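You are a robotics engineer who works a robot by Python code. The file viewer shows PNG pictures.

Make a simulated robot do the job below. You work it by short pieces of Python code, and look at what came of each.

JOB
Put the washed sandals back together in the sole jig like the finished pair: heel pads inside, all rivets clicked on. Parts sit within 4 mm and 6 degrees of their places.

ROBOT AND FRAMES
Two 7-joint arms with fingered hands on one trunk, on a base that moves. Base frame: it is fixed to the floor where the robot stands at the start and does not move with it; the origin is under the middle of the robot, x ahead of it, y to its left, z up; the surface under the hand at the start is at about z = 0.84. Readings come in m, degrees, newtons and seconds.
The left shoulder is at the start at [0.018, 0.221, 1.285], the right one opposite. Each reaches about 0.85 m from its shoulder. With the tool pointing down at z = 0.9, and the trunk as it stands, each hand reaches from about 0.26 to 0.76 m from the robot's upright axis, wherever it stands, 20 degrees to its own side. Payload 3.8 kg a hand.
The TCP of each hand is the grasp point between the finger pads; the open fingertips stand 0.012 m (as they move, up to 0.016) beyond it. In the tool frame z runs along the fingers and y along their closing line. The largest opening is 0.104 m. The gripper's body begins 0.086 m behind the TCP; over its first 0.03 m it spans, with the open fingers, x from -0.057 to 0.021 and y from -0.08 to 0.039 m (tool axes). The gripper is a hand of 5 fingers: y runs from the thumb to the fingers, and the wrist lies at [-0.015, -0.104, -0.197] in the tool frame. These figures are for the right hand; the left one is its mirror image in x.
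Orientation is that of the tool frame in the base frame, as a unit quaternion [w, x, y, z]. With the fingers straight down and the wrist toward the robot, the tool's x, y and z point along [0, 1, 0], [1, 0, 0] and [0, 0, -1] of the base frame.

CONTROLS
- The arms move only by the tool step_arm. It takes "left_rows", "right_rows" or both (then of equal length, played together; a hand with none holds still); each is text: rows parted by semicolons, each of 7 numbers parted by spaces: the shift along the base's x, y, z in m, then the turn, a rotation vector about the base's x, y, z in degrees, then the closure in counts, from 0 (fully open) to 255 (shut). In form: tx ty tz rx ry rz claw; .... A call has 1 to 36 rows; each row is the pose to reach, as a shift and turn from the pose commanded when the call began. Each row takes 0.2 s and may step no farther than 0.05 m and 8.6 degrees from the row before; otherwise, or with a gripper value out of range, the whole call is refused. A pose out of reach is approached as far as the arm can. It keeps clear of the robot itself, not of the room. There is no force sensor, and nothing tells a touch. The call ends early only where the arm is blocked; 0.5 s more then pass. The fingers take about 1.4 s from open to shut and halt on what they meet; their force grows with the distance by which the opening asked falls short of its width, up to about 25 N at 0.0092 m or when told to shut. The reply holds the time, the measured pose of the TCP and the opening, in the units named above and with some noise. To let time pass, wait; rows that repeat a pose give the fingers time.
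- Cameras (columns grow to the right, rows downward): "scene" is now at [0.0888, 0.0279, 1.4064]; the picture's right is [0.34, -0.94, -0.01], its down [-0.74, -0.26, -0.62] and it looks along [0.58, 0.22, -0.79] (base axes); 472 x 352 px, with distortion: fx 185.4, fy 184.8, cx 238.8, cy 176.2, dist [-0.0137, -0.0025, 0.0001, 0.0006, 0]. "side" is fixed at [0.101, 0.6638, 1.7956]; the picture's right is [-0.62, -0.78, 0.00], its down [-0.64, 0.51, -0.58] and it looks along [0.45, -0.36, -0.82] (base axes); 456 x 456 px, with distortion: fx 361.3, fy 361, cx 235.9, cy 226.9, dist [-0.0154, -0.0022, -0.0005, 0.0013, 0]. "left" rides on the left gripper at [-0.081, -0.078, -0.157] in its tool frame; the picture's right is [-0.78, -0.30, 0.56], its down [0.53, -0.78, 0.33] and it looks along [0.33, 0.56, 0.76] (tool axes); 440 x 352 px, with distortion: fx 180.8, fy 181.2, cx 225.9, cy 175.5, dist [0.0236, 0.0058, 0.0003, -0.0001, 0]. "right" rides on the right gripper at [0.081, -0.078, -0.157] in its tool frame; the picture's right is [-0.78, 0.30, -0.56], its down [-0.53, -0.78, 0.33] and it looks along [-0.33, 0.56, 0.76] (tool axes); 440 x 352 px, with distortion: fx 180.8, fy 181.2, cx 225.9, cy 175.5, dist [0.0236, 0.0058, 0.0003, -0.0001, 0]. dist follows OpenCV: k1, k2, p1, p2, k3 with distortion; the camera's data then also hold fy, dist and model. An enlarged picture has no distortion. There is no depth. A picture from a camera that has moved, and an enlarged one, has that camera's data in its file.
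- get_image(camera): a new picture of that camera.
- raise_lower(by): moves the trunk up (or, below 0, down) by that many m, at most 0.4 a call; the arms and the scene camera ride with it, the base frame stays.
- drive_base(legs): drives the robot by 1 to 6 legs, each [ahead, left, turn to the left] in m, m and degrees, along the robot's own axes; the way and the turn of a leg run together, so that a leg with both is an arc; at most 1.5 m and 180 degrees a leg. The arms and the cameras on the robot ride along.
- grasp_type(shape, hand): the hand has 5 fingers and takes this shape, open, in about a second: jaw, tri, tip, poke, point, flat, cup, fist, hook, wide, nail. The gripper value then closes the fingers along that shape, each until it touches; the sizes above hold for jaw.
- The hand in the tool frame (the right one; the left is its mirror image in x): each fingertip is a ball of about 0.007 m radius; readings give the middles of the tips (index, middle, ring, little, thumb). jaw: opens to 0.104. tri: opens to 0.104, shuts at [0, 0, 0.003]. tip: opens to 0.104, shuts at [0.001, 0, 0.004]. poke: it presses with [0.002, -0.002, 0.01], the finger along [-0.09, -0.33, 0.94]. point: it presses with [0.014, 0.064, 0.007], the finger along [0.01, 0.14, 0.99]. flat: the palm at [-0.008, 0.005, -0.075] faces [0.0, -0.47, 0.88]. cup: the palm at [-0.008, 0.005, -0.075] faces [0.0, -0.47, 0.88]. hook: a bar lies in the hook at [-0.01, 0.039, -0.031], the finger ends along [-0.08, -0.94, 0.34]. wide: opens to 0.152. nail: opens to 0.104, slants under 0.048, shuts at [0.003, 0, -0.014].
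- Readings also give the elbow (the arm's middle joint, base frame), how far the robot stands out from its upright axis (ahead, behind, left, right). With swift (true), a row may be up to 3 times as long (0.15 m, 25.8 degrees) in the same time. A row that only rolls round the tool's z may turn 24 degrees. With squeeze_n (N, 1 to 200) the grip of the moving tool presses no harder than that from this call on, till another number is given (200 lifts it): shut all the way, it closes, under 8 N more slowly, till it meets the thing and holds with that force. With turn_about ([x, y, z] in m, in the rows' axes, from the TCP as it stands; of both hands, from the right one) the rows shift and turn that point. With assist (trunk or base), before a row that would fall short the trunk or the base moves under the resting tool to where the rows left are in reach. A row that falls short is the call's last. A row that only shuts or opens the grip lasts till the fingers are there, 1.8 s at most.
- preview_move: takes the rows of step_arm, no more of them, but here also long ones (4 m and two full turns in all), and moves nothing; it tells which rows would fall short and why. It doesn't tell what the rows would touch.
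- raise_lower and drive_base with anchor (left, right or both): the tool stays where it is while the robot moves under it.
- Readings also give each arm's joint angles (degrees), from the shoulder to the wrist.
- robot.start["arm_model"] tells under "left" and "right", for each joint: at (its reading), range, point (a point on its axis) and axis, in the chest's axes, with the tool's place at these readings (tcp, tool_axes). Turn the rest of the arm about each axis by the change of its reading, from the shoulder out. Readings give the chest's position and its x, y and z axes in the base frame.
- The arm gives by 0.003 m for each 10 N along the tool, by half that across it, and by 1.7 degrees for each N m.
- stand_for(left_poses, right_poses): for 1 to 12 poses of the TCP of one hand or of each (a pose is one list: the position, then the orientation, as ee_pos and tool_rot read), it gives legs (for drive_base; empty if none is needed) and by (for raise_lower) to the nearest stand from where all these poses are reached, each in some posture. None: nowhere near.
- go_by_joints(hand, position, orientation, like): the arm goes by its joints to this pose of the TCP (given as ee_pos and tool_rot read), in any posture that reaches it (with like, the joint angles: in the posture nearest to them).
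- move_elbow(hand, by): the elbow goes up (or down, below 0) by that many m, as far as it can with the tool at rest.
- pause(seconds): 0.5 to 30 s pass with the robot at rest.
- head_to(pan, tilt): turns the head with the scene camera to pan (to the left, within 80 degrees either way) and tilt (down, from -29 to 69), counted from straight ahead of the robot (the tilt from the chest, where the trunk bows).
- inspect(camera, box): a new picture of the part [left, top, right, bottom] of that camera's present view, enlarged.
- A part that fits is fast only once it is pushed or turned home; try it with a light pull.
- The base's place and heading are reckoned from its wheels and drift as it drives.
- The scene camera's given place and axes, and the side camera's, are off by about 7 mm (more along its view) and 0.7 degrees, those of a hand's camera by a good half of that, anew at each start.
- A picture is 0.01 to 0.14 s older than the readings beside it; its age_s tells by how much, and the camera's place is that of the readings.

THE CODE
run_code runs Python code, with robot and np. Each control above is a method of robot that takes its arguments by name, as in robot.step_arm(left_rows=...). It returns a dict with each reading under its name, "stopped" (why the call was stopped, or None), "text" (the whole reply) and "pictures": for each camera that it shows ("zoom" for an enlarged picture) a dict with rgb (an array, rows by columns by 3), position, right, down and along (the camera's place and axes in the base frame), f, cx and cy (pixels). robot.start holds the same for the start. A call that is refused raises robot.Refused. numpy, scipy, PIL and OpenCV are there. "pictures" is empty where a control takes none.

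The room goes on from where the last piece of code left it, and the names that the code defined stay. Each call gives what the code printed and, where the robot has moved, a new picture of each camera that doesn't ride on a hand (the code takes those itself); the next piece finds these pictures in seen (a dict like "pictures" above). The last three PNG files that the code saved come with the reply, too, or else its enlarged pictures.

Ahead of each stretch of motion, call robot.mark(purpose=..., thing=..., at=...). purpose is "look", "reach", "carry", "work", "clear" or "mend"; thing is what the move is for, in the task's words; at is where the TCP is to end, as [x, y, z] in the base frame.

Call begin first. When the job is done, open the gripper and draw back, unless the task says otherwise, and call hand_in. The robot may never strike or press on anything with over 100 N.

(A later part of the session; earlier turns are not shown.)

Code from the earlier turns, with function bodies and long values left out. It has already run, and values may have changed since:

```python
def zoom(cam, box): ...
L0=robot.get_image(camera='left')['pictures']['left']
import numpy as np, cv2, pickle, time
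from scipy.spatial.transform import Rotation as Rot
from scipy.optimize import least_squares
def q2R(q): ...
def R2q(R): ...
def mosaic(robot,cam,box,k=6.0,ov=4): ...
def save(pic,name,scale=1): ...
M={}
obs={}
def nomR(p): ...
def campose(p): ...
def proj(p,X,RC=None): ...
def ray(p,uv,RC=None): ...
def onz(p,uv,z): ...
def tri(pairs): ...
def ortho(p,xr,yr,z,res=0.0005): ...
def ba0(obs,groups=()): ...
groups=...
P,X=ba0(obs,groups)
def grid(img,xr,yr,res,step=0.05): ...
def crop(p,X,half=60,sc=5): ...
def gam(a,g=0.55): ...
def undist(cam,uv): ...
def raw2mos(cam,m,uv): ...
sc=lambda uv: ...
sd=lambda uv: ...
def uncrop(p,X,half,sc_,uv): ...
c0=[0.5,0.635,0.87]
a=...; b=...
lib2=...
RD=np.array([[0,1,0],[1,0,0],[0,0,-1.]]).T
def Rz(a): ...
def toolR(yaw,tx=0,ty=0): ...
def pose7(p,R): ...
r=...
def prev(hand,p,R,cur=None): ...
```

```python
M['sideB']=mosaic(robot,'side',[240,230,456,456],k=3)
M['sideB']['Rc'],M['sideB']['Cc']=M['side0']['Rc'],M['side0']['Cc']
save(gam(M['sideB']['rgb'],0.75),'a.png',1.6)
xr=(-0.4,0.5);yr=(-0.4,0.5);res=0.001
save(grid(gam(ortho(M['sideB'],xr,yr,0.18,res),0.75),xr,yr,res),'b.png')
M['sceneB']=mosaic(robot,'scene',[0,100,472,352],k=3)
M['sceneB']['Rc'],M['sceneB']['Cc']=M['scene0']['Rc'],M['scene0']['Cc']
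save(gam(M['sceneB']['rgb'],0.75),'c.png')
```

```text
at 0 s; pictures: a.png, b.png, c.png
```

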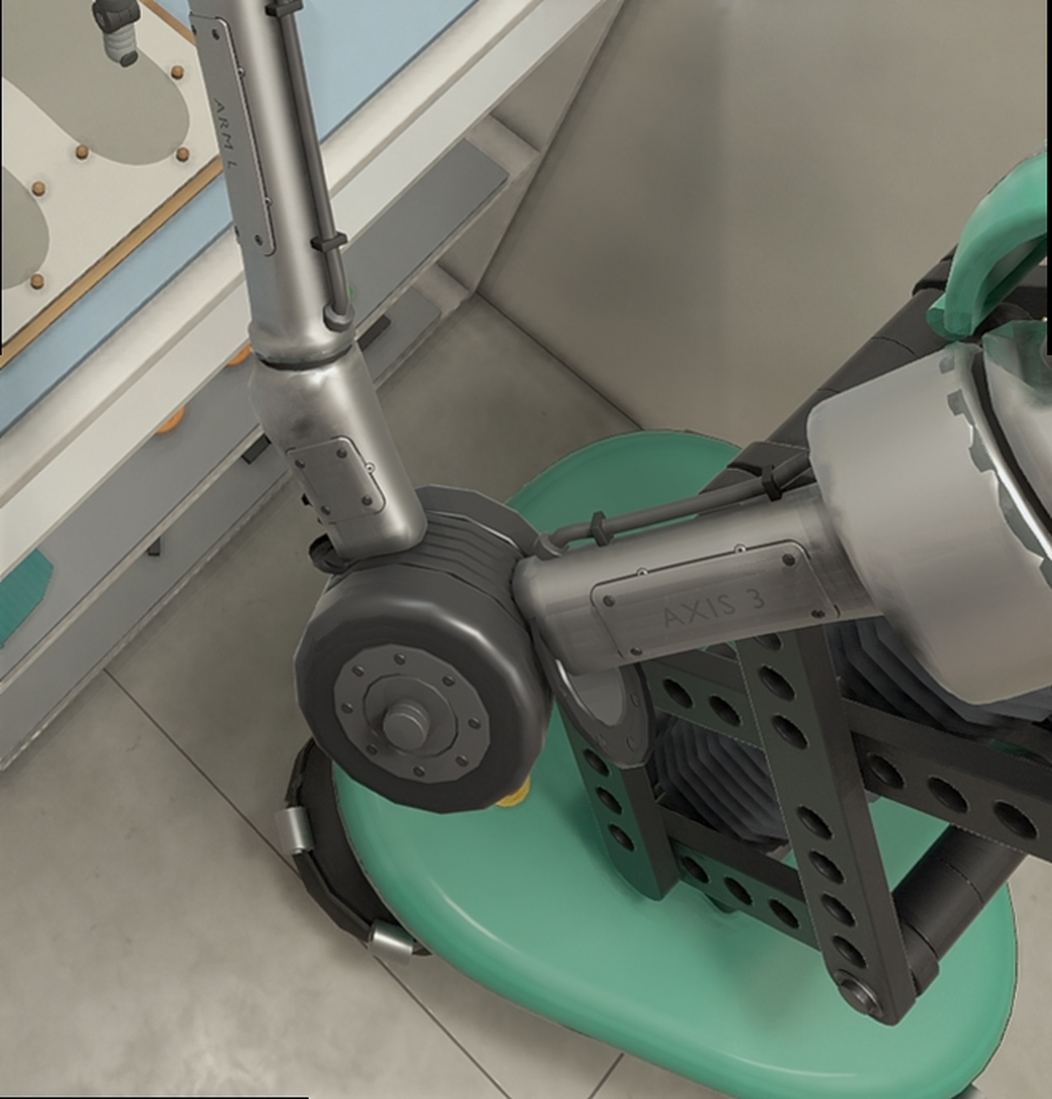

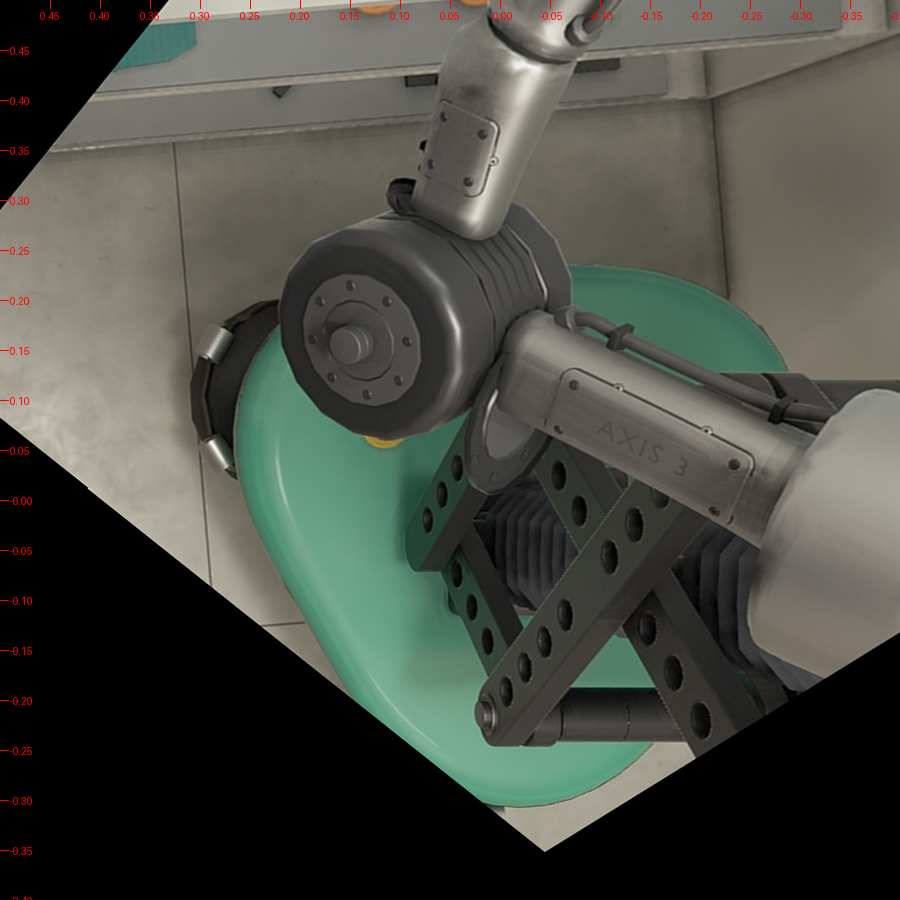

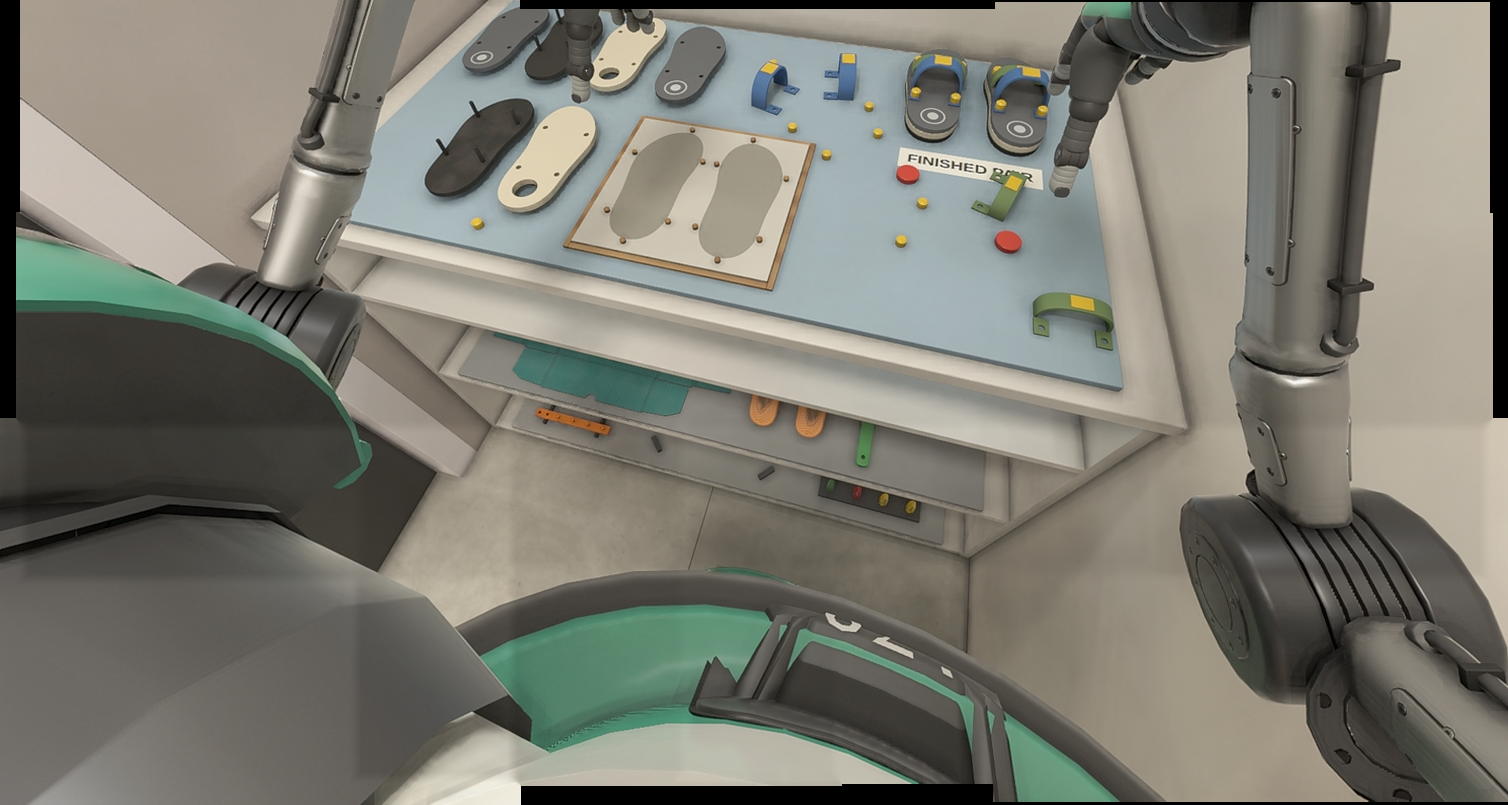

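```python
import re
t0=time.time()
for z in (0.87,):
  for x in np.arange(0.70,0.91,0.01):
    t=prev('left',[x,0.21,z],toolR(0)); m=re.search(r'in reach with the trunk moved by (-?[\d.]+)',t)
    print(z,round(x,3),m.group(1) if m else t[:40].replace('\n',' '))
print(time.time()-t0)
for z in (0.6,1.1):
  for x in np.arange(0.62,0.93,0.02):
    t=prev('left',[x,0.21,z],toolR(0)); m=re.search(r'in reach with the trunk moved by (-?[\d.]+)',t)
    print(z,round(x,3),m.group(1) if m else t[:40].replace('\n',' '))
```

```text
0.87 0.7 every row is in reach left fingertips at
0.87 0.71 every row is in reach left fingertips at
0.87 0.72 -0.15
0.87 0.73 -0.15
0.87 0.74 -0.2
0.87 0.75 -0.2
0.87 0.76 -0.2
0.87 0.77 -0.25
0.87 0.78 -0.25
0.87 0.79 -0.3
0.87 0.8 -0.2
0.87 0.81 -0.25
0.87 0.82 -0.25
0.87 0.83 -0.3
0.87 0.84 -0.3
0.87 0.85 -0.35
0.87 0.86 left hand would fall short: row 1 (row 1
0.87 0.87 left hand would fall short: row 1 (row 1
0.87 0.88 left hand would fall short: row 1 (row 1
0.87 0.89 left hand would fall short: row 1 (row 1
0.87 0.9 left hand would fall short: row 1 (row 1
0.87 0.91 left hand would fall short: row 1 (row 1
5.740045070648193
0.6 0.62 -0.15
0.6 0.64 -0.2
0.6 0.66 -0.2
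0.6 0.68 -0.2
0.6 0.7 -0.25
0.6 0.72 -0.25
0.6 0.74 -0.25
0.6 0.76 -0.3
0.6 0.78 -0.3
0.6 0.8 -0.35
0.6 0.82 -0.35
0.6 0.84 -0.35
0.6 0.86 -0.35
0.6 0.88 left hand would fall short: row 1 (row 1
0.6 0.9 left hand would fall short: row 1 (row 1
0.6 0.92 left hand would fall short: row 1 (row 1
1.1 0.62 every row is in reach left fingertips at
1.1 0.64 every row is in reach left fingertips at
1.1 0.66 every row is in reach left fingertips at
1.1 0.68 every row is in reach left fingertips at
1.1 0.7 every row is in reach left fingertips at
1.1 0.72 every row is in reach left fingertips at
1.1 0.74 every row is in reach left fingertips at
1.1 0.76 -0.1
1.1 0.78 left hand would fall short: row 1 (row 1
1.1 0.8 left hand would fall short: row 1 (row 1
1.1 0.82 left hand would fall short: row 1 (row 1
1.1 0.84 left hand would fall short: row 1 (row 1
1.1 0.86 left hand would fall short: row 1 (row 1
1.1 0.88 left hand would fall short: row 1 (row 1
1.1 0.9 left hand would fall short: row 1 (row 1
1.1 0.92 left hand would fall short: row 1 (row 1
at 0 s; pictures: scene, side
```

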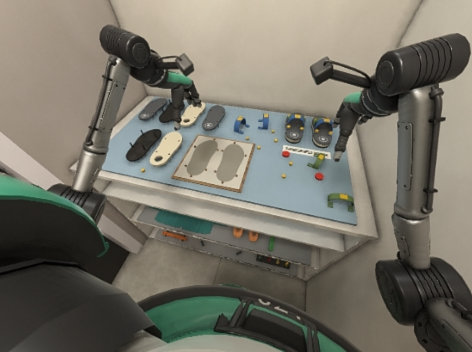

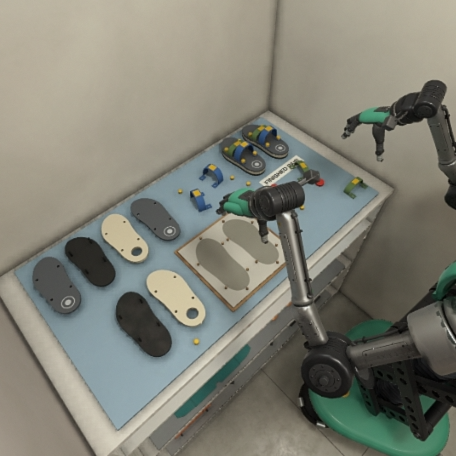

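```python
lib3=r'''
from scipy.ndimage import map_coordinates, gaussian_filter1d
def fimg(p,g=0.7,sig=0.8):
    key='_f%g_%g'%(g,sig)
    if key not in p:
        p[key]=cv2.GaussianBlur((255*(p['rgb'].astype(np.float32)/255)**g),(0,0),sig)
    return p[key]
def sample(img,uv):
    return np.stack([map_coordinates(img[...,c],[uv[...,1],uv[...,0]],order=1,mode='nearest') for c in range(3)],-1)
def find_edges(p,X,N,L,pol=None,minstep=2.0,near=0.0,g=0.7):
    """X: 3D points, N: 3D tangents. Search along the picture's normal. pol: colour step expected along the normal (N x up)"""
    uv=proj(p,X); t=proj(p,X+N*1e-4)-uv; t/=np.linalg.norm(t,axis=1,keepdims=True)+1e-12
    n=np.stack([-t[:,1],t[:,0]],1)   # outward for a counter-clockwise contour seen from above
    s=np.arange(-L-1,L+1.01,0.25); img=fimg(p,g)
    prof=sum(sample(img,uv[:,None]+n[:,None]*s[None,:,None]+t[:,None]*o) for o in(-1,0,1))/3
    gr=gaussian_filter1d(prof,2,axis=1,order=1)*4
    if pol is None: m=np.linalg.norm(gr,axis=2)/np.sqrt(3)
    else:
        pol=np.asarray(pol,float); pol=pol/np.linalg.norm(pol,axis=-1,keepdims=True)
        m=(gr*(pol if pol.ndim==1 else pol[:,None])).sum(2)/np.sqrt(3)
    w=m*np.exp(-near*(s/L)**2); w[:,:4]=-1; w[:,-4:]=-1
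    k=np.argmax(w,1); i=np.arange(len(k))
    a,b,c=m[i,k-1],m[i,k],m[i,k+1]; den=a-2*b+c
    off=np.clip(np.where(den<-1e-9,0.5*(a-c)/np.where(den<-1e-9,den,-1),0),-1,1)
    d=s[k]+off*0.25; H,W=img.shape[:2]
    ok=(b>minstep)&(k>4)&(k<len(s)-5)&(uv[:,0]>L+3)&(uv[:,1]>L+3)&(uv[:,0]<W-L-3)&(uv[:,1]<H-L-3)
    return uv+n*d[:,None],n,ok,b
def circle(c,r,n=24):
    a=np.arange(n)*2*np.pi/n
    return np.c_[c[0]+r*np.cos(a),c[1]+r*np.sin(a),np.full(n,c[2])],np.c_[-np.sin(a),np.cos(a),np.zeros(n)]
def fit_circle(p,c,r,Ls=(4,2.5,2),pol=None,fixr=False,n=36):
    x=np.array([c[0],c[1],r]); z=c[2]
    for L in Ls:
        X,T=circle([x[0],x[1],z],x[2],n); q,nn,ok,b=find_edges(p,X,T,L,pol)
        if ok.sum()<6: return None
        f=lambda y:((proj(p,circle([y[0],y[1],z],r if fixr else y[2],n)[0])-q)*nn).sum(1)[ok]
        s=least_squares(f,x,loss='cauchy',f_scale=0.4,x_scale=1e-3); x=s.x
    return np.array([x[0],x[1],z]),(r if fixr else x[2]),np.median(np.abs(s.fun)),ok.sum()
'''
open('/workdir/lib3.py','w').write(lib3); exec(lib3)
for n in X:
    if n[:2] in('mA','mB','iA','iB'):
        out=[]
        for c in('side0','scene0','left0'):
            if n in obs[c]:
                f=fit_circle(M[c],X[n],0.0036,pol=[1,1,1],Ls=(3,2,1.5))
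                if f: out.append('%s d=%s r=%.2f e=%.2f n=%d'%(c,((f[0]-X[n])[:2]*1000).round(2),f[1]*1000,f[2],f[3]))
        print(n,' | '.join(out))
im=[]
for cc,n in (('side0','mBbl'),('scene0','mBbl'),('left0','mBbl'),('side0','iAbl')): im.append(gam(crop(M[cc],X[n],20,8),0.8))
im2=[]
for cc,n in (('side0','g2l'),('scene0','g2l'),('right0','g2l'),('right0','b1n')): im2.append(gam(crop(M[cc],X[n],40,4),0.8))
im3=[]
for cc,pt in (('side0',[0.405,0.556,0.855]),('scene0',[0.405,0.556,0.855]),('left0',[0.405,0.556,0.855]),('right0',[0.68,0.153,0.855])): im3.append(gam(crop(M[cc],pt,32,5),0.8))
save(np.vstack([np.hstack(im),np.hstack(im2),np.hstack(im3)]),'a.png')
```

```text
iAbl side0 d=[0.4  0.14] r=3.87 e=0.06 n=36 | scene0 d=[0.2  0.62] r=3.55 e=0.04 n=36
iAbr side0 d=[0.11 0.45] r=3.86 e=0.04 n=36 | scene0 d=[-0.05  0.71] r=3.59 e=0.05 n=36
iAfl side0 d=[-0.11  0.21] r=3.85 e=0.05 n=36 | scene0 d=[-0.45  0.45] r=3.54 e=0.06 n=36
iAfr side0 d=[0.23 0.22] r=3.85 e=0.03 n=36 | scene0 d=[0.06 0.42] r=3.54 e=0.04 n=36
iBbl side0 d=[0.05 0.09] r=3.79 e=0.06 n=36 | scene0 d=[-0.05  0.33] r=3.63 e=0.03 n=36
iBbr side0 d=[-0.07  0.02] r=3.83 e=0.05 n=36 | scene0 d=[-0.07  0.2 ] r=3.59 e=0.04 n=36 | left0 d=[-0.28  0.1 ] r=3.88 e=0.04 n=36
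iBfl side0 d=[0.01 0.31] r=3.82 e=0.03 n=36 | scene0 d=[-0.19  0.61] r=3.58 e=0.05 n=36 | left0 d=[-0.51  0.26] r=3.84 e=0.03 n=36
iBfr side0 d=[0.29 0.06] r=3.80 e=0.05 n=36 | scene0 d=[0.09 0.25] r=3.58 e=0.06 n=36 | left0 d=[-0.17  0.08] r=3.82 e=0.04 n=36
mAbl side0 d=[ 0.34 -0.15] r=3.84 e=0.03 n=36 | scene0 d=[ 0.11 -0.07] r=3.62 e=0.03 n=36
mAbr side0 d=[0.51 0.24] r=3.85 e=0.04 n=36 | scene0 d=[0.37 0.49] r=3.56 e=0.02 n=36
mAfl side0 d=[ 0.26 -0.16] r=3.84 e=0.04 n=36 | scene0 d=[-0.05  0.01] r=3.42 e=0.03 n=36
mAfr side0 d=[0.15 0.01] r=3.82 e=0.03 n=36 | scene0 d=[-0.06  0.24] r=3.55 e=0.04 n=36
mBbl side0 d=[0.11 0.15] r=3.86 e=0.05 n=36 | scene0 d=[0.26 0.44] r=3.71 e=0.03 n=36 | left0 d=[-0.16  0.46] r=3.91 e=0.03 n=36
mBbr side0 d=[ 0.09 -0.07] r=3.85 e=0.03 n=36 | scene0 d=[0.2  0.26] r=3.67 e=0.06 n=36
mBfl side0 d=[0.1  0.22] r=3.85 e=0.03 n=36 | scene0 d=[0.14 0.45] r=3.62 e=0.02 n=36
mBfr side0 d=[-0.05  0.02] r=3.85 e=0.04 n=36 | scene0 d=[-0.13  0.16] r=3.65 e=0.02 n=36 | left0 d=[-0.35  0.16] r=3.90 e=0.04 n=36
at 0 s; pictures: a.png
```

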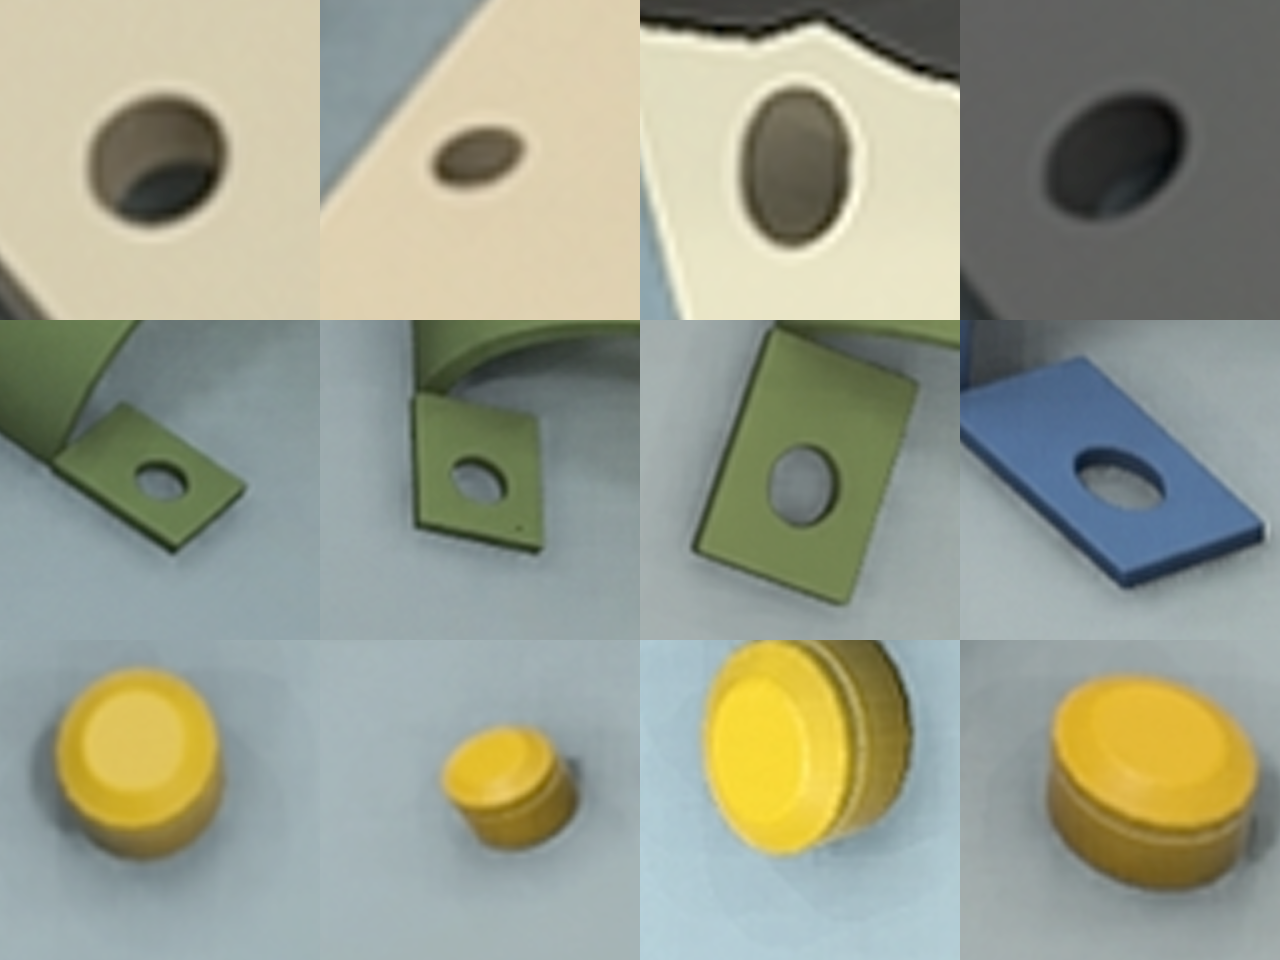

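```python
def rect(c,a,w,h,n=8,m=0.8):
    e1=np.array([np.cos(a),np.sin(a),0]);e2=np.array([-np.sin(a),np.cos(a),0]);s=np.linspace(-m,m,n)[:,None]
    Xs=[c+e1*w/2+e2*s*h/2,c+e2*h/2-e1*s*w/2,c-e1*w/2-e2*s*h/2,c-e2*h/2+e1*s*w/2]; Ts=[e2,-e1,-e2,e1]
    return np.vstack(Xs),np.vstack([np.tile(t,(n,1)) for t in Ts])
obs2={c:{} for c in obs}
for c in obs:
    for n in obs[c]:
        if n not in X: continue
        f=None
        if n[:2] in('mA','mB','iA','iB'): f=fit_circle(M[c],X[n],0.0038,pol=[1,1,1],Ls=(3,2,1.5))
        elif n[:4]=='logo': f=fit_circle(M[c],X[n],0.008,pol=[-1,-1,-1],Ls=(3,2,1.5))
        elif n[0] in 'bg' and n[2]!='p': f=fit_circle(M[c],X[n],0.0038,pol=[-1,-1,-1],Ls=(3,2,1.5))
        if f and f[2]<0.3 and f[3]>25:
            obs2[c][n]=tuple(proj(M[c],f[0]))
            if n[0] in 'lbg': print(c,n,((f[0]-X[n])*1000).round(2),round(f[1]*1000,2),round(f[2],2))
        elif n[0] in 'jl' or n[-1]=='p':
            if n!='jFR': obs2[c][n]=obs[c][n]
groups2=[[n for n in g if sum(n in obs2[c] for c in obs2)>=2] for g in groups]
P,X2=ba0(obs2,groups2+[[n for n in ('b1n','b1f','b2n','b2f','g1n','g1f','g2l','g2r') if sum(n in obs2[c] for c in obs2)>=2]])
for c in P: M[c]['Rc'],M[c]['Cc']=P[c]
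X.update(X2)
for n,v in X2.items(): print(n,v)
```

```text
scene0 logoA [0.47 1.02 0.  ] 8.19 0.07
scene0 logoB [0.25 0.64 0.  ] 8.16 0.03
scene0 logoF1 [-0.02  0.15  0.  ] 8.12 0.04
scene0 logoF2 [-0.17  0.19  0.  ] 8.12 0.05
scene0 g1n [-1.16  0.08  0.  ] 2.15 0.19
scene0 g1f [-1.39  0.12  0.  ] 2.64 0.21
scene0 g2l [-0.87  0.44  0.  ] 2.89 0.17
scene0 g2r [-0.87  0.69  0.  ] 2.68 0.19
side0 logoA [ 0.29 -0.04  0.  ] 8.17 0.05
side0 logoB [-0.02 -0.17  0.  ] 8.15 0.02
side0 logoF1 [0.4  0.12 0.  ] 8.17 0.02
side0 logoF2 [ 0.47 -0.05  0.  ] 8.16 0.02
side0 b1n [-0.82  0.04  0.  ] 2.77 0.13
side0 b2n [-0.57  0.59  0.  ] 2.5 0.15
side0 b2f [-0.51  0.61  0.  ] 2.56 0.14
side0 g1n [-0.38  0.74  0.  ] 2.31 0.28
side0 g1f [-0.51  0.49  0.  ] 2.82 0.22
side0 g2l [-0.56  0.78  0.  ] 2.61 0.14
side0 g2r [-0.48  1.2   0.  ] 2.6 0.11
left0 logoF1 [0.63 0.28 0.  ] 8.12 0.03
left0 logoF2 [0.75 0.13 0.  ] 8.13 0.03
left0 b1n [-0.93  0.08  0.  ] 2.79 0.16
left0 b1f [-0.56 -1.02  0.  ] 2.62 0.18
left0 b2n [-1.18  0.12  0.  ] 2.46 0.18
left0 b2f [-1.13  0.75  0.  ] 2.47 0.17
right0 logoF1 [ 0.27 -0.44  0.  ] 8.15 0.02
right0 logoF2 [-0.01 -0.4   0.  ] 8.14 0.01
right0 b1n [-0.67 -0.75  0.  ] 2.67 0.27
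right0 b1f [-0.5  -1.03  0.  ] 2.49 0.2
right0 b2n [-1.28 -0.64  0.  ] 2.64 0.18
right0 b2f [-1.18 -0.81  0.  ] 2.46 0.16
right0 g1n [-0.66 -0.16  0.  ] 2.92 0.12
right0 g1f [-0.7  -0.45  0.  ] 3.03 0.25
right0 g2l [-0.36 -0.28  0.  ] 3.11 0.18
scene0 [0.07 0.15 0.46] [1.8 1.6 6.5] rms 0.4 max b1p 1.2
side0 [ 0.39 -0.1  -0.03] [2.1 0.4 0.7] rms 0.27 max jFL 1.0
left0 [ 0.25 -0.23 -0.19] [-3.  -0.4  2. ] rms 0.39 max f1p 1.0
right0 [ 0.32 -0.13  0.26] [ 1.9 -0.2 -4.2] rms 0.32 max b1p 0.9
b1f [0.8201 0.2481 0.8494]
b1n [0.762  0.2594 0.8495]
b1p [0.7954 0.2793 0.9011]
b2f [0.882  0.2016 0.8494]
b2n [0.8245 0.1873 0.8495]
b2p [0.8594 0.1692 0.901 ]
f1p [0.8582 0.0276 0.9275]
f2p [ 0.8688 -0.0975  0.9273]
g1f [ 0.7213 -0.087   0.8495]
g1n [ 0.6569 -0.0692  0.8494]
g1p [ 0.6824 -0.101   0.8806]
g2l [ 0.4894 -0.1551  0.8495]
g2p [ 0.5158 -0.1866  0.8805]
g2r [ 0.4947 -0.2219  0.8495]
iAbl [0.7528 0.8068 0.8661]
iAbr [0.7579 0.7478 0.8661]
iAfl [0.8384 0.8169 0.8661]
iAfr [0.8441 0.7501 0.8661]
iBbl [0.7815 0.4544 0.8661]
iBbr [0.7864 0.3955 0.8661]
iBfl [0.8667 0.4666 0.8661]
iBfr [0.8724 0.3997 0.8661]
jFL [0.6738 0.441  0.8552]
jNL [0.4234 0.4198 0.8549]
jNR [0.4458 0.1615 0.8551]
lFL [0.7404 0.0545 0.8483]
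lFR [ 0.7572 -0.1447  0.8483]
lNL [0.702  0.0516 0.8484]
lNR [ 0.7187 -0.1481  0.8484]
logoA [0.7168 0.7736 0.8661]
logoB [0.7454 0.4221 0.8661]
logoF1 [0.7943 0.0212 0.8746]
logoF2 [ 0.8047 -0.1029  0.8747]
mAbl [0.7745 0.5742 0.8681]
mAbr [0.7793 0.5153 0.8681]
mAfl [0.8599 0.5844 0.8681]
mAfr [0.8654 0.5175 0.8681]
mBbl [0.5068 0.5529 0.8682]
mBbr [0.5119 0.4938 0.8681]
mBfl [0.5924 0.565  0.8681]
mBfr [0.5981 0.4981 0.8681]
at 0 s; pictures: none, as the robot has not moved
```

```python
def fit_rect(p,c,a,w,h,pol,Ls=(3,2,1.5),free=True):
    x=np.array([c[0],c[1],a,w,h]); z=c[2]
    for L in Ls:
        mk=lambda y: rect(np.array([y[0],y[1],z]),y[2],y[3] if free else w,y[4] if free else h,n=12)
        Xs,T=mk(x); q,nn,ok,b=find_edges(p,Xs,T,L,pol)
        s=least_squares(lambda y:((proj(p,mk(y)[0])-q)*nn).sum(1)[ok],x,loss='cauchy',f_scale=0.4,x_scale=[1e-3,1e-3,.05,1e-3,1e-3]); x=s.x
    return x,np.median(abs(s.fun)),ok.sum()
pa={'b1p':np.radians(-9),'b2p':np.radians(13),'g1p':np.radians(-15),'g2p':np.radians(94),'f1p':np.radians(95),'f2p':np.radians(95)}
for c in obs:
    for n in list(obs2[c]):
        if n[0] in 'bg' and n[2]!='p': del obs2[c][n]
        elif n[-1]=='p':
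            x,e,k=fit_rect(M[c],X[n],pa[n],0.022,0.018 if n[0]!='g' else 0.014,[-1,-0.6,0.6],Ls=(6,4,3,2))
            print(c,n,((x[:2]-X[n][:2])*1000).round(2),np.degrees(x[2]).round(1),(x[3:]*1000).round(1),e.round(2),k)
            obs2[c][n]=tuple(proj(M[c],[x[0],x[1],X[n][2]]))
P,X2=ba0(obs2,groups2)
for c in P: M[c]['Rc'],M[c]['Cc']=P[c]
X.update(X2)
print({n:X[n][2].round(4) for n in ('jFL','lFL','logoA','mAbl','logoF1','b1p','g1p','f1p')})
# hole pattern
for pre in('iA','mA','iB','mB'):
    H=np.array([X[pre+k][:2] for k in('bl','br','fl','fr')]); d=(H[0]-H[1])+(H[2]-H[3]); a=np.arctan2(d[1],d[0])-np.pi/2
    o=(H[0]+H[1])/2; print(pre,o,np.degrees(a).round(2),((H-o)@Rz(np.degrees(a))[:2,:2]*1000).round(2).tolist())
r=robot.get_image(camera='left'); print(r['text'], r.keys())
```

```text
scene0 b1p [-0.71 -0.11] -10.7 [24.2 19.9] 0.03 48
scene0 b2p [-1.07 -0.13] 14.2 [24.5 19.9] 0.03 48
scene0 g1p [0.03 0.04] -15.6 [24.1 15.9] 0.02 48
scene0 g2p [0.43 0.26] 94.4 [24. 16.] 0.04 48
scene0 f1p [-0.12 -0.11] 95.3 [24.  20.9] 0.03 48
scene0 f2p [0.02 0.18] 95.5 [24.1 20.6] 0.05 48
side0 b1p [-0.06  0.28] -10.8 [24.4 20. ] 0.02 48
side0 b2p [-0.26  0.25] 14.0 [24.3 20.1] 0.04 48
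side0 g1p [ 0.15 -0.29] -15.6 [24.1 16.1] 0.04 48
side0 g2p [ 0.35 -0.26] 94.5 [24.1 16. ] 0.03 48
side0 f1p [ 0.35 -0.04] 95.1 [24.3 20.3] 0.04 48
side0 f2p [ 0.68 -0.21] 94.9 [24.4 20.3] 0.02 48
left0 b1p [-0.13  0.26] -10.7 [24.4 19.9] 0.03 48
left0 b2p [-0.45  0.33] 14.1 [24.6 20.1] 0.03 48
left0 f1p [0.39 0.35] 95.0 [24.3 20.3] 0.07 48
right0 b1p [-0.04 -0.11] -10.9 [24.5 20.2] 0.03 48
right0 b2p [-0.4  -0.22] 14.0 [24.7 20. ] 0.04 48
right0 g1p [ 0.26 -0.3 ] -15.4 [24.  15.9] 0.02 48
right0 g2p [ 0.06 -0.5 ] 94.5 [24.  15.9] 0.02 48
right0 f1p [-0.07 -0.53] 94.9 [23.9 20.1] 0.05 48
right0 f2p [ 0.1  -0.19] 95.3 [24.1 20.2] 0.04 48
scene0 [0.07 0.16 0.44] [1.6 1.4 6.5] rms 0.31 max jNL 0.9
side0 [ 0.32 -0.08 -0.08] [3.1 0.1 2.1] rms 0.23 max jFL 1.0
left0 [ 0.23 -0.22 -0.19] [-2.9 -0.7  2. ] rms 0.3 max jFL 0.8
right0 [ 0.34 -0.02  0.23] [ 1.5  0.3 -4.6] rms 0.21 max lNR 0.5
{'jFL': np.float64(0.855), 'lFL': np.float64(0.8482), 'logoA': np.float64(0.8656), 'mAbl': np.float64(0.8678), 'logoF1': np.float64(0.8745), 'b1p': np.float64(0.9003), 'g1p': np.float64(0.8811), 'f1p': np.float64(0.9266)}
iA [0.7555 0.7775] 4.94 [[-0.02, 29.6], [0.02, -29.6], [86.14, 32.4], [86.11, -34.78]]
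mA [0.777  0.5448] 4.72 [[0.01, 29.57], [-0.01, -29.57], [86.0, 32.8], [86.01, -34.4]]
iB [0.7842 0.4249] 4.8 [[0.05, 29.62], [-0.05, -29.62], [86.01, 34.64], [86.1, -32.56]]
mB [0.5094 0.5232] 4.9 [[-0.04, 29.69], [0.04, -29.69], [86.34, 34.48], [86.25, -32.7]]
taken dict_keys(['stopped', 'text', 'taken', 'pictures'])
at 0 s; pictures: none, as the robot has not moved
```

```python
from scipy.interpolate import splprep, splev
HOL_R=np.array([[0,29.6],[0,-29.6],[86.1,34.6],[86.1,-32.6]])/1000
o=np.array([0.5094,0.5232]);a=4.9;z=0.8678;res=0.0002
ss=np.arange(-0.09,0.16,res);tt=np.arange(-0.06,0.06,res)
G=np.stack(np.meshgrid(ss,tt,indexing='ij'),-1)@Rz(a)[:2,:2].T+o
uv=proj(M['side0'],np.dstack([G,np.full(G.shape[:2],z)])).astype(np.float32)
im=cv2.remap(M['side0']['rgb'],uv[...,0],uv[...,1],cv2.INTER_CUBIC)
mask=(im[...,0]>185).astype(np.uint8)
cs,_=cv2.findContours(mask,cv2.RETR_EXTERNAL,cv2.CHAIN_APPROX_NONE); c=max(cs,key=cv2.contourArea)[:,0]
pts=np.c_[ss[c[:,1]],tt[c[:,0]]]
if np.cross(pts-pts.mean(0),np.roll(pts,-1,0)-pts).sum()<0: pts=pts[::-1]
def resamp(pts,n,s):
    tck,u=splprep(np.vstack([pts,pts[:1]]).T,s=s,per=1); uu=np.linspace(0,1,4000); Q=np.array(splev(uu,tck)).T
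    L=np.r_[0,np.cumsum(np.linalg.norm(np.diff(Q,axis=0),axis=1))]; u2=np.interp(np.arange(n)*L[-1]/n,L,uu)
    Q=np.array(splev(u2,tck)).T; T=np.array(splev(u2,tck,der=1)).T; return Q,T/np.linalg.norm(T,axis=1,keepdims=True)
Q,T=resamp(pts[::5],260,len(pts)/5*(0.00015**2))
for it in range(2):
    Xw=np.c_[Q@Rz(a)[:2,:2].T+o,np.full(len(Q),z)];Tw=np.c_[T@Rz(a)[:2,:2].T,np.zeros(len(Q))]
    q,nn,ok,b=find_edges(M['side0'],Xw,Tw,2,pol=[-1,-1,-0.5]); W=(onz(M['side0'],q,z)[:,:2]-o)@Rz(a)[:2,:2]
    Q,T=resamp(W[ok],260,ok.sum()*(0.00006**2))
OUT_R,TAN_R=Q,T
print(ok.sum(),Q.min(0),Q.max(0))
for s in np.arange(-0.06,0.135,0.01):
    l=Q[Q[:,1]>0];r_=Q[Q[:,1]<0]; l=l[np.argsort(l[:,0])];r_=r_[np.argsort(r_[:,0])]
    a1,a2=np.interp(s,*l.T),np.interp(s,*r_.T); print('%.0f: %.1f %.1f w=%.1f'%(s*1000,a1*1000,a2*1000,(a1-a2)*1000))
mk=np.zeros(mask.shape,np.uint8); cv2.fillPoly(mk,[np.c_[(Q[:,1]-tt[0])/res,(Q[:,0]-ss[0])/res].astype(np.int32)],1)
ii=np.argwhere(mk); print('centroid',ss[0]+ii[:,0].mean()*res,tt[0]+ii[:,1].mean()*res,'area',len(ii)*res*res)
print(fit_circle(M['side0'],np.r_[o+Rz(a)[:2,:2]@[-0.036,0],z],0.017,pol=[1,1,0.5],Ls=(6,3,2)))
save(im[::-1,::-1],'a.png')
```

```text
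260 [-0.0699 -0.0464] [0.1429 0.0468]
-60: 24.7 -23.6 w=48.2
-50: 32.1 -31.0 w=63.1
-40: 36.3 -35.1 w=71.4
-30: 38.6 -37.4 w=76.0
-20: 39.7 -38.6 w=78.3
-10: 39.9 -39.1 w=79.0
0: 39.7 -39.4 w=79.1
10: 39.4 -39.9 w=79.3
20: 39.2 -40.9 w=80.1
30: 39.3 -42.2 w=81.5
40: 39.9 -43.7 w=83.6
50: 41.1 -45.1 w=86.2
60: 43.0 -46.1 w=89.0
70: 44.9 -46.4 w=91.3
80: 46.2 -45.6 w=91.9
90: 46.8 -43.6 w=90.4
100: 46.3 -40.3 w=86.6
110: 44.5 -35.5 w=79.9
120: 41.0 -28.9 w=69.9
130: 35.1 -19.8 w=55.0
centroid 0.03855283648888133 0.0007497456871952551 area 0.015980320000000003
(array([0.4754, 0.5208, 0.8678]), np.float64(0.016860593542803965), np.float64(0.1004920574177957), np.int64(36))
at 0 s; pictures: a.png
```

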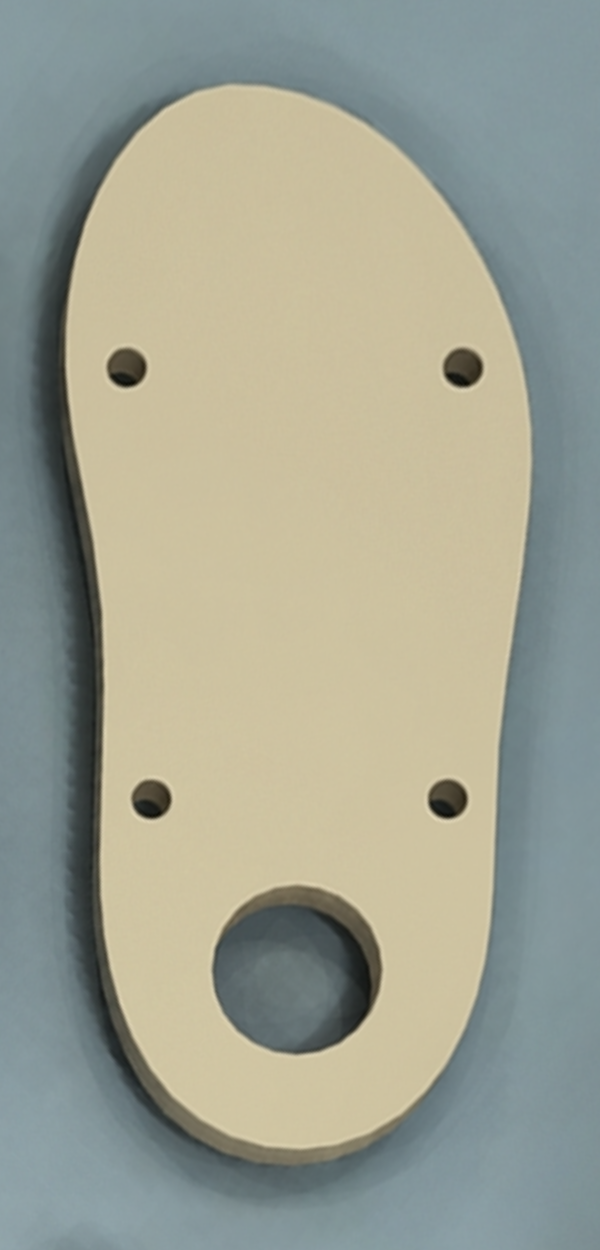

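```python
np.savez('/workdir/outline.npz',OUT_R=OUT_R,TAN_R=TAN_R,HOL_R=HOL_R)
lib4=r'''
_o=np.load('/workdir/outline.npz'); OUT_R,TAN_R,HOL_R=_o['OUT_R'],_o['TAN_R'],_o['HOL_R']
def outline(side):
    if side=='R': return OUT_R,TAN_R
    return (OUT_R*[1,-1])[::-1],(-TAN_R*[1,-1])[::-1]
def holes(side):
    """bl, br, fl, fr"""
    return HOL_R if side=='R' else (HOL_R*[1,-1])[[1,0,3,2]]
def T4(x):
    """x = x,y,z, yaw, roll, pitch (deg)"""
    x=list(x)+[0]*(6-len(x)); T=np.eye(4); T[:3,:3]=Rot.from_euler('ZYX',[x[3],x[5],x[4]],degrees=True).as_matrix(); T[:3,3]=x[:3]; return T
def X6(T):
    e=Rot.from_matrix(T[:3,:3]).as_euler('ZYX',degrees=True); return np.r_[T[:3,3],e[0],e[2],e[1]]
def ap(T,P): return np.asarray(P)@T[:3,:3].T+T[:3,3]
def mkT(p,R):
    T=np.eye(4);T[:3,:3]=R;T[:3,3]=p;return T
inv=np.linalg.inv
def seg(P,T,pol=None,vis=None,w=1.0,name=''):
    """vis: 'front' = only where the outward normal faces the camera, 'back' = only where it faces away"""
    return dict(P=np.asarray(P,float),T=np.asarray(T,float),pol=pol,vis=vis,w=w,name=name)
def z3(P,z=0): return np.c_[P,np.full(len(P),z)]
def sole_model(side,kind,th=None,hole=True):
    Q,T=outline(side); S=[]
    if kind=='print': return [seg(z3(Q),z3(T),[1,1,1],name='out')]
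    if kind=='mid':
        S.append(seg(z3(Q),z3(T),[-1,-1,-.6],name='out'))
        S.append(seg(*circle([-0.034,0.0004*(1 if side=='R' else -1),0],0.0169,48),pol=[1,1,.6],name='heel'))
    else:
        S.append(seg(z3(Q),z3(T),None,'back',name='out'))
        if kind=='ins':
            S.append(seg(z3(Q),z3(T),[-1,-1,-1],'front',0.5,name='outf'))
            S.append(seg(*circle([-0.0386,0,0],0.00815,36),pol=[-1,-1,-1],name='logo'))
    if th: S.append(seg(z3(Q,-th),z3(T),None,'front',0.5,name='bot'))
    if kind!='out' and hole:
        for h in holes(side): S.append(seg(*circle([h[0],h[1],0],0.00385,24),pol=[1,1,1],name='hole'))
    return S
def gather(p,S,T,L,occ=None,minstep=2.0):
    out=[]; C=campose(p)[1]
    for s in S:
        Pw=ap(T,s['P']); Tw=s['T']@T[:3,:3].T; m=np.ones(len(Pw),bool)
        if s['vis']:
            v=C-Pw; v/=np.linalg.norm(v,axis=1,keepdims=True); d=(np.cross(Tw,T[:3,2])*v).sum(1)
            m=d>0.12 if s['vis']=='front' else d<-0.0
        if 'N' in s:
            v=C-Pw; v/=np.linalg.norm(v,axis=1,keepdims=True); m&=((s['N']@T[:3,:3].T)*v).sum(1)>0.1
        m&=((Pw-C)@campose(p)[0][:,2])>0.02
        if occ is not None and m.any(): m&=~occ(p,Pw)
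        if not m.any(): continue
        q,n,ok,b=find_edges(p,Pw[m],Tw[m],L,s['pol'],minstep=minstep,near=0.7)
        if ok.any(): out.append((s['P'][m][ok],q[ok],n[ok],np.full(ok.sum(),s['w']),np.array([s['name']]*ok.sum())))
    if not out: return None
    return [np.concatenate(a) for a in zip(*out)]
def fit_model(pics,S,x0,free=(0,1,3),Lmm=(3,1.5,0.8,0.6),occ=None,verbose=True,prior=None,minstep=2.0):
    x=np.array(list(x0)+[0]*(6-len(x0)),float); free=list(free); sc=np.array([1e-3]*3+[.5]*3)[free]; xi=x.copy()
    for L in Lmm:
        D=[]
        for p in pics:
            ppm=p['f']/np.linalg.norm(campose(p)[1]-x[:3])/1000
            g=gather(p,S(p,x) if callable(S) else S,T4(x),max(L*ppm,1.6),occ,minstep)
            if g is not None: D.append((p,g,max(0.4,0.12*L*ppm)))
        def res(y,split=False):
            xx=x.copy(); xx[free]=y; T=T4(xx)
            r=[((proj(p,ap(T,g[0]))-g[1])*g[2]).sum(1) for p,g,fs in D]
            if split: return r
            r=[np.sign(a)*np.sqrt(np.log1p((a/d[2])**2))*d[1][3] for a,d in zip(r,D)]
            if prior is not None: r.append((y-xi[free])/np.array(prior)[free])
            return np.concatenate(r)
        s=least_squares(res,x[free],x_scale=sc,diff_step=None); x[free]=s.x
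    info=['%s n=%d in=%d med=%.2f'%(d[0]['cam'],len(r),(abs(r)<0.7).sum(),np.median(abs(r))) for d,r in zip(D,res(s.x,True))]
    if verbose: print(np.r_[x[:3]*1000,x[3:]].round(2),' | '.join(info))
    return x
def draw(p,items,X=None,half=None,sc=1.0,g=0.8,box=None):
    """items: list of (3D points, colour)"""
    img=(255*(p['rgb']/255.)**g).astype(np.uint8)
    if X is not None: u,v=proj(p,X); l,t,w,h=u-half,v-half,2*half,2*half
    elif box is not None: l,t,w,h=box[0],box[1],box[2]-box[0],box[3]-box[1]
    else: l,t,w,h=0,0,img.shape[1],img.shape[0]
    A=np.array([[sc,0,-sc*l],[0,sc,-sc*t]],float); im=cv2.warpAffine(img,A,(int(round(w*sc)),int(round(h*sc))),flags=cv2.INTER_CUBIC)
    for P,col in items:
        for u,v in (proj(p,np.atleast_2d(P))-[l,t])*sc:
            if -10<u<5000 and -10<v<5000: cv2.circle(im,(int(u*16),int(v*16)),14,col,-1,cv2.LINE_AA,4)
    return im
def mpts(S,x): return np.vstack([ap(T4(x) if np.ndim(x)==1 else x,s['P']) for s in S])
'''
open('/workdir/lib4.py','w').write(lib4); exec(lib4)
W={}
pics=[M['side0'],M['scene0']]
for n,side,kind,x0 in (('insL','L','ins',[.7555,.7775,.8656,4.9]),('insR','R','ins',[.7842,.4249,.8656,4.9]),('midL','L','mid',[.777,.5448,.8678,4.9]),('midR','R','mid',[.5094,.5232,.8678,4.9]),
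   ('outL','L','out',[.499,.6388,.8665,4.9]),('outR','R','out',[.769,.661,.8665,4.9])):
    print(n,end=' '); W[n]=fit_model(pics+([M['left0']] if n in('outL','midR','insR') else []),sole_model(side,kind),x0,free=(0,1,2,3),Lmm=(4,2,1,.6))
for n,side,x0 in (('jigL','L',[.516,.363,.855,4.9]),('jigR','R',[.5265,.24,.855,4.9])):
    print(n,end=' '); W[n]=fit_model(list(M[k] for k in('side0','scene0','left0','right0')),sole_model(side,'print'),x0,free=(0,1,2,3),Lmm=(5,3,2,1,.6))
its=[(mpts(sole_model(n[-1],'out' if n[0] in 'oj' else n[:3]),W[n]),(255,0,0)) for n in W]
save(draw(M['side0'],its,box=(80,540,1660,1560)),'a.png'); save(draw(M['scene0'],its,box=(80,60,900,660),sc=2),'b.png')
```

```text
insL [755.5  777.43 865.48   4.86   0.     0.  ] side n=330 in=312 med=0.20 | scene n=386 in=383 med=0.16
insR [784.22 424.89 865.43   4.84   0.     0.  ] side n=381 in=378 med=0.16 | scene n=382 in=365 med=0.10 | left n=327 in=283 med=0.27
midL [777.19 544.76 867.46   4.82   0.     0.  ] side n=404 in=403 med=0.12 | scene n=369 in=355 med=0.14
midR [509.39 523.24 867.83   4.86   0.     0.  ] side n=404 in=404 med=0.12 | scene n=404 in=404 med=0.19 | left n=223 in=200 med=0.37
outL [499.43 639.24 865.78   4.78   0.     0.  ] side n=152 in=143 med=0.14 | scene n=132 in=131 med=0.33 | left n=98 in=88 med=0.30
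outR [769.67 660.98 865.09   4.92   0.     0.  ] side n=137 in=132 med=0.09 | scene n=101 in=100 med=0.08
jigL [518.07 360.8  856.41   4.8    0.     0.  ] side n=256 in=255 med=0.19 | scene n=251 in=249 med=0.21 | left n=259 in=200 med=0.30 | right n=11 in=11 med=0.30
jigR [528.53 235.65 856.44   4.92   0.     0.  ] side n=242 in=234 med=0.24 | scene n=255 in=253 med=0.12 | left n=259 in=216 med=0.40 | right n=160 in=145 med=0.36
at 0 s; pictures: a.png, b.png
```

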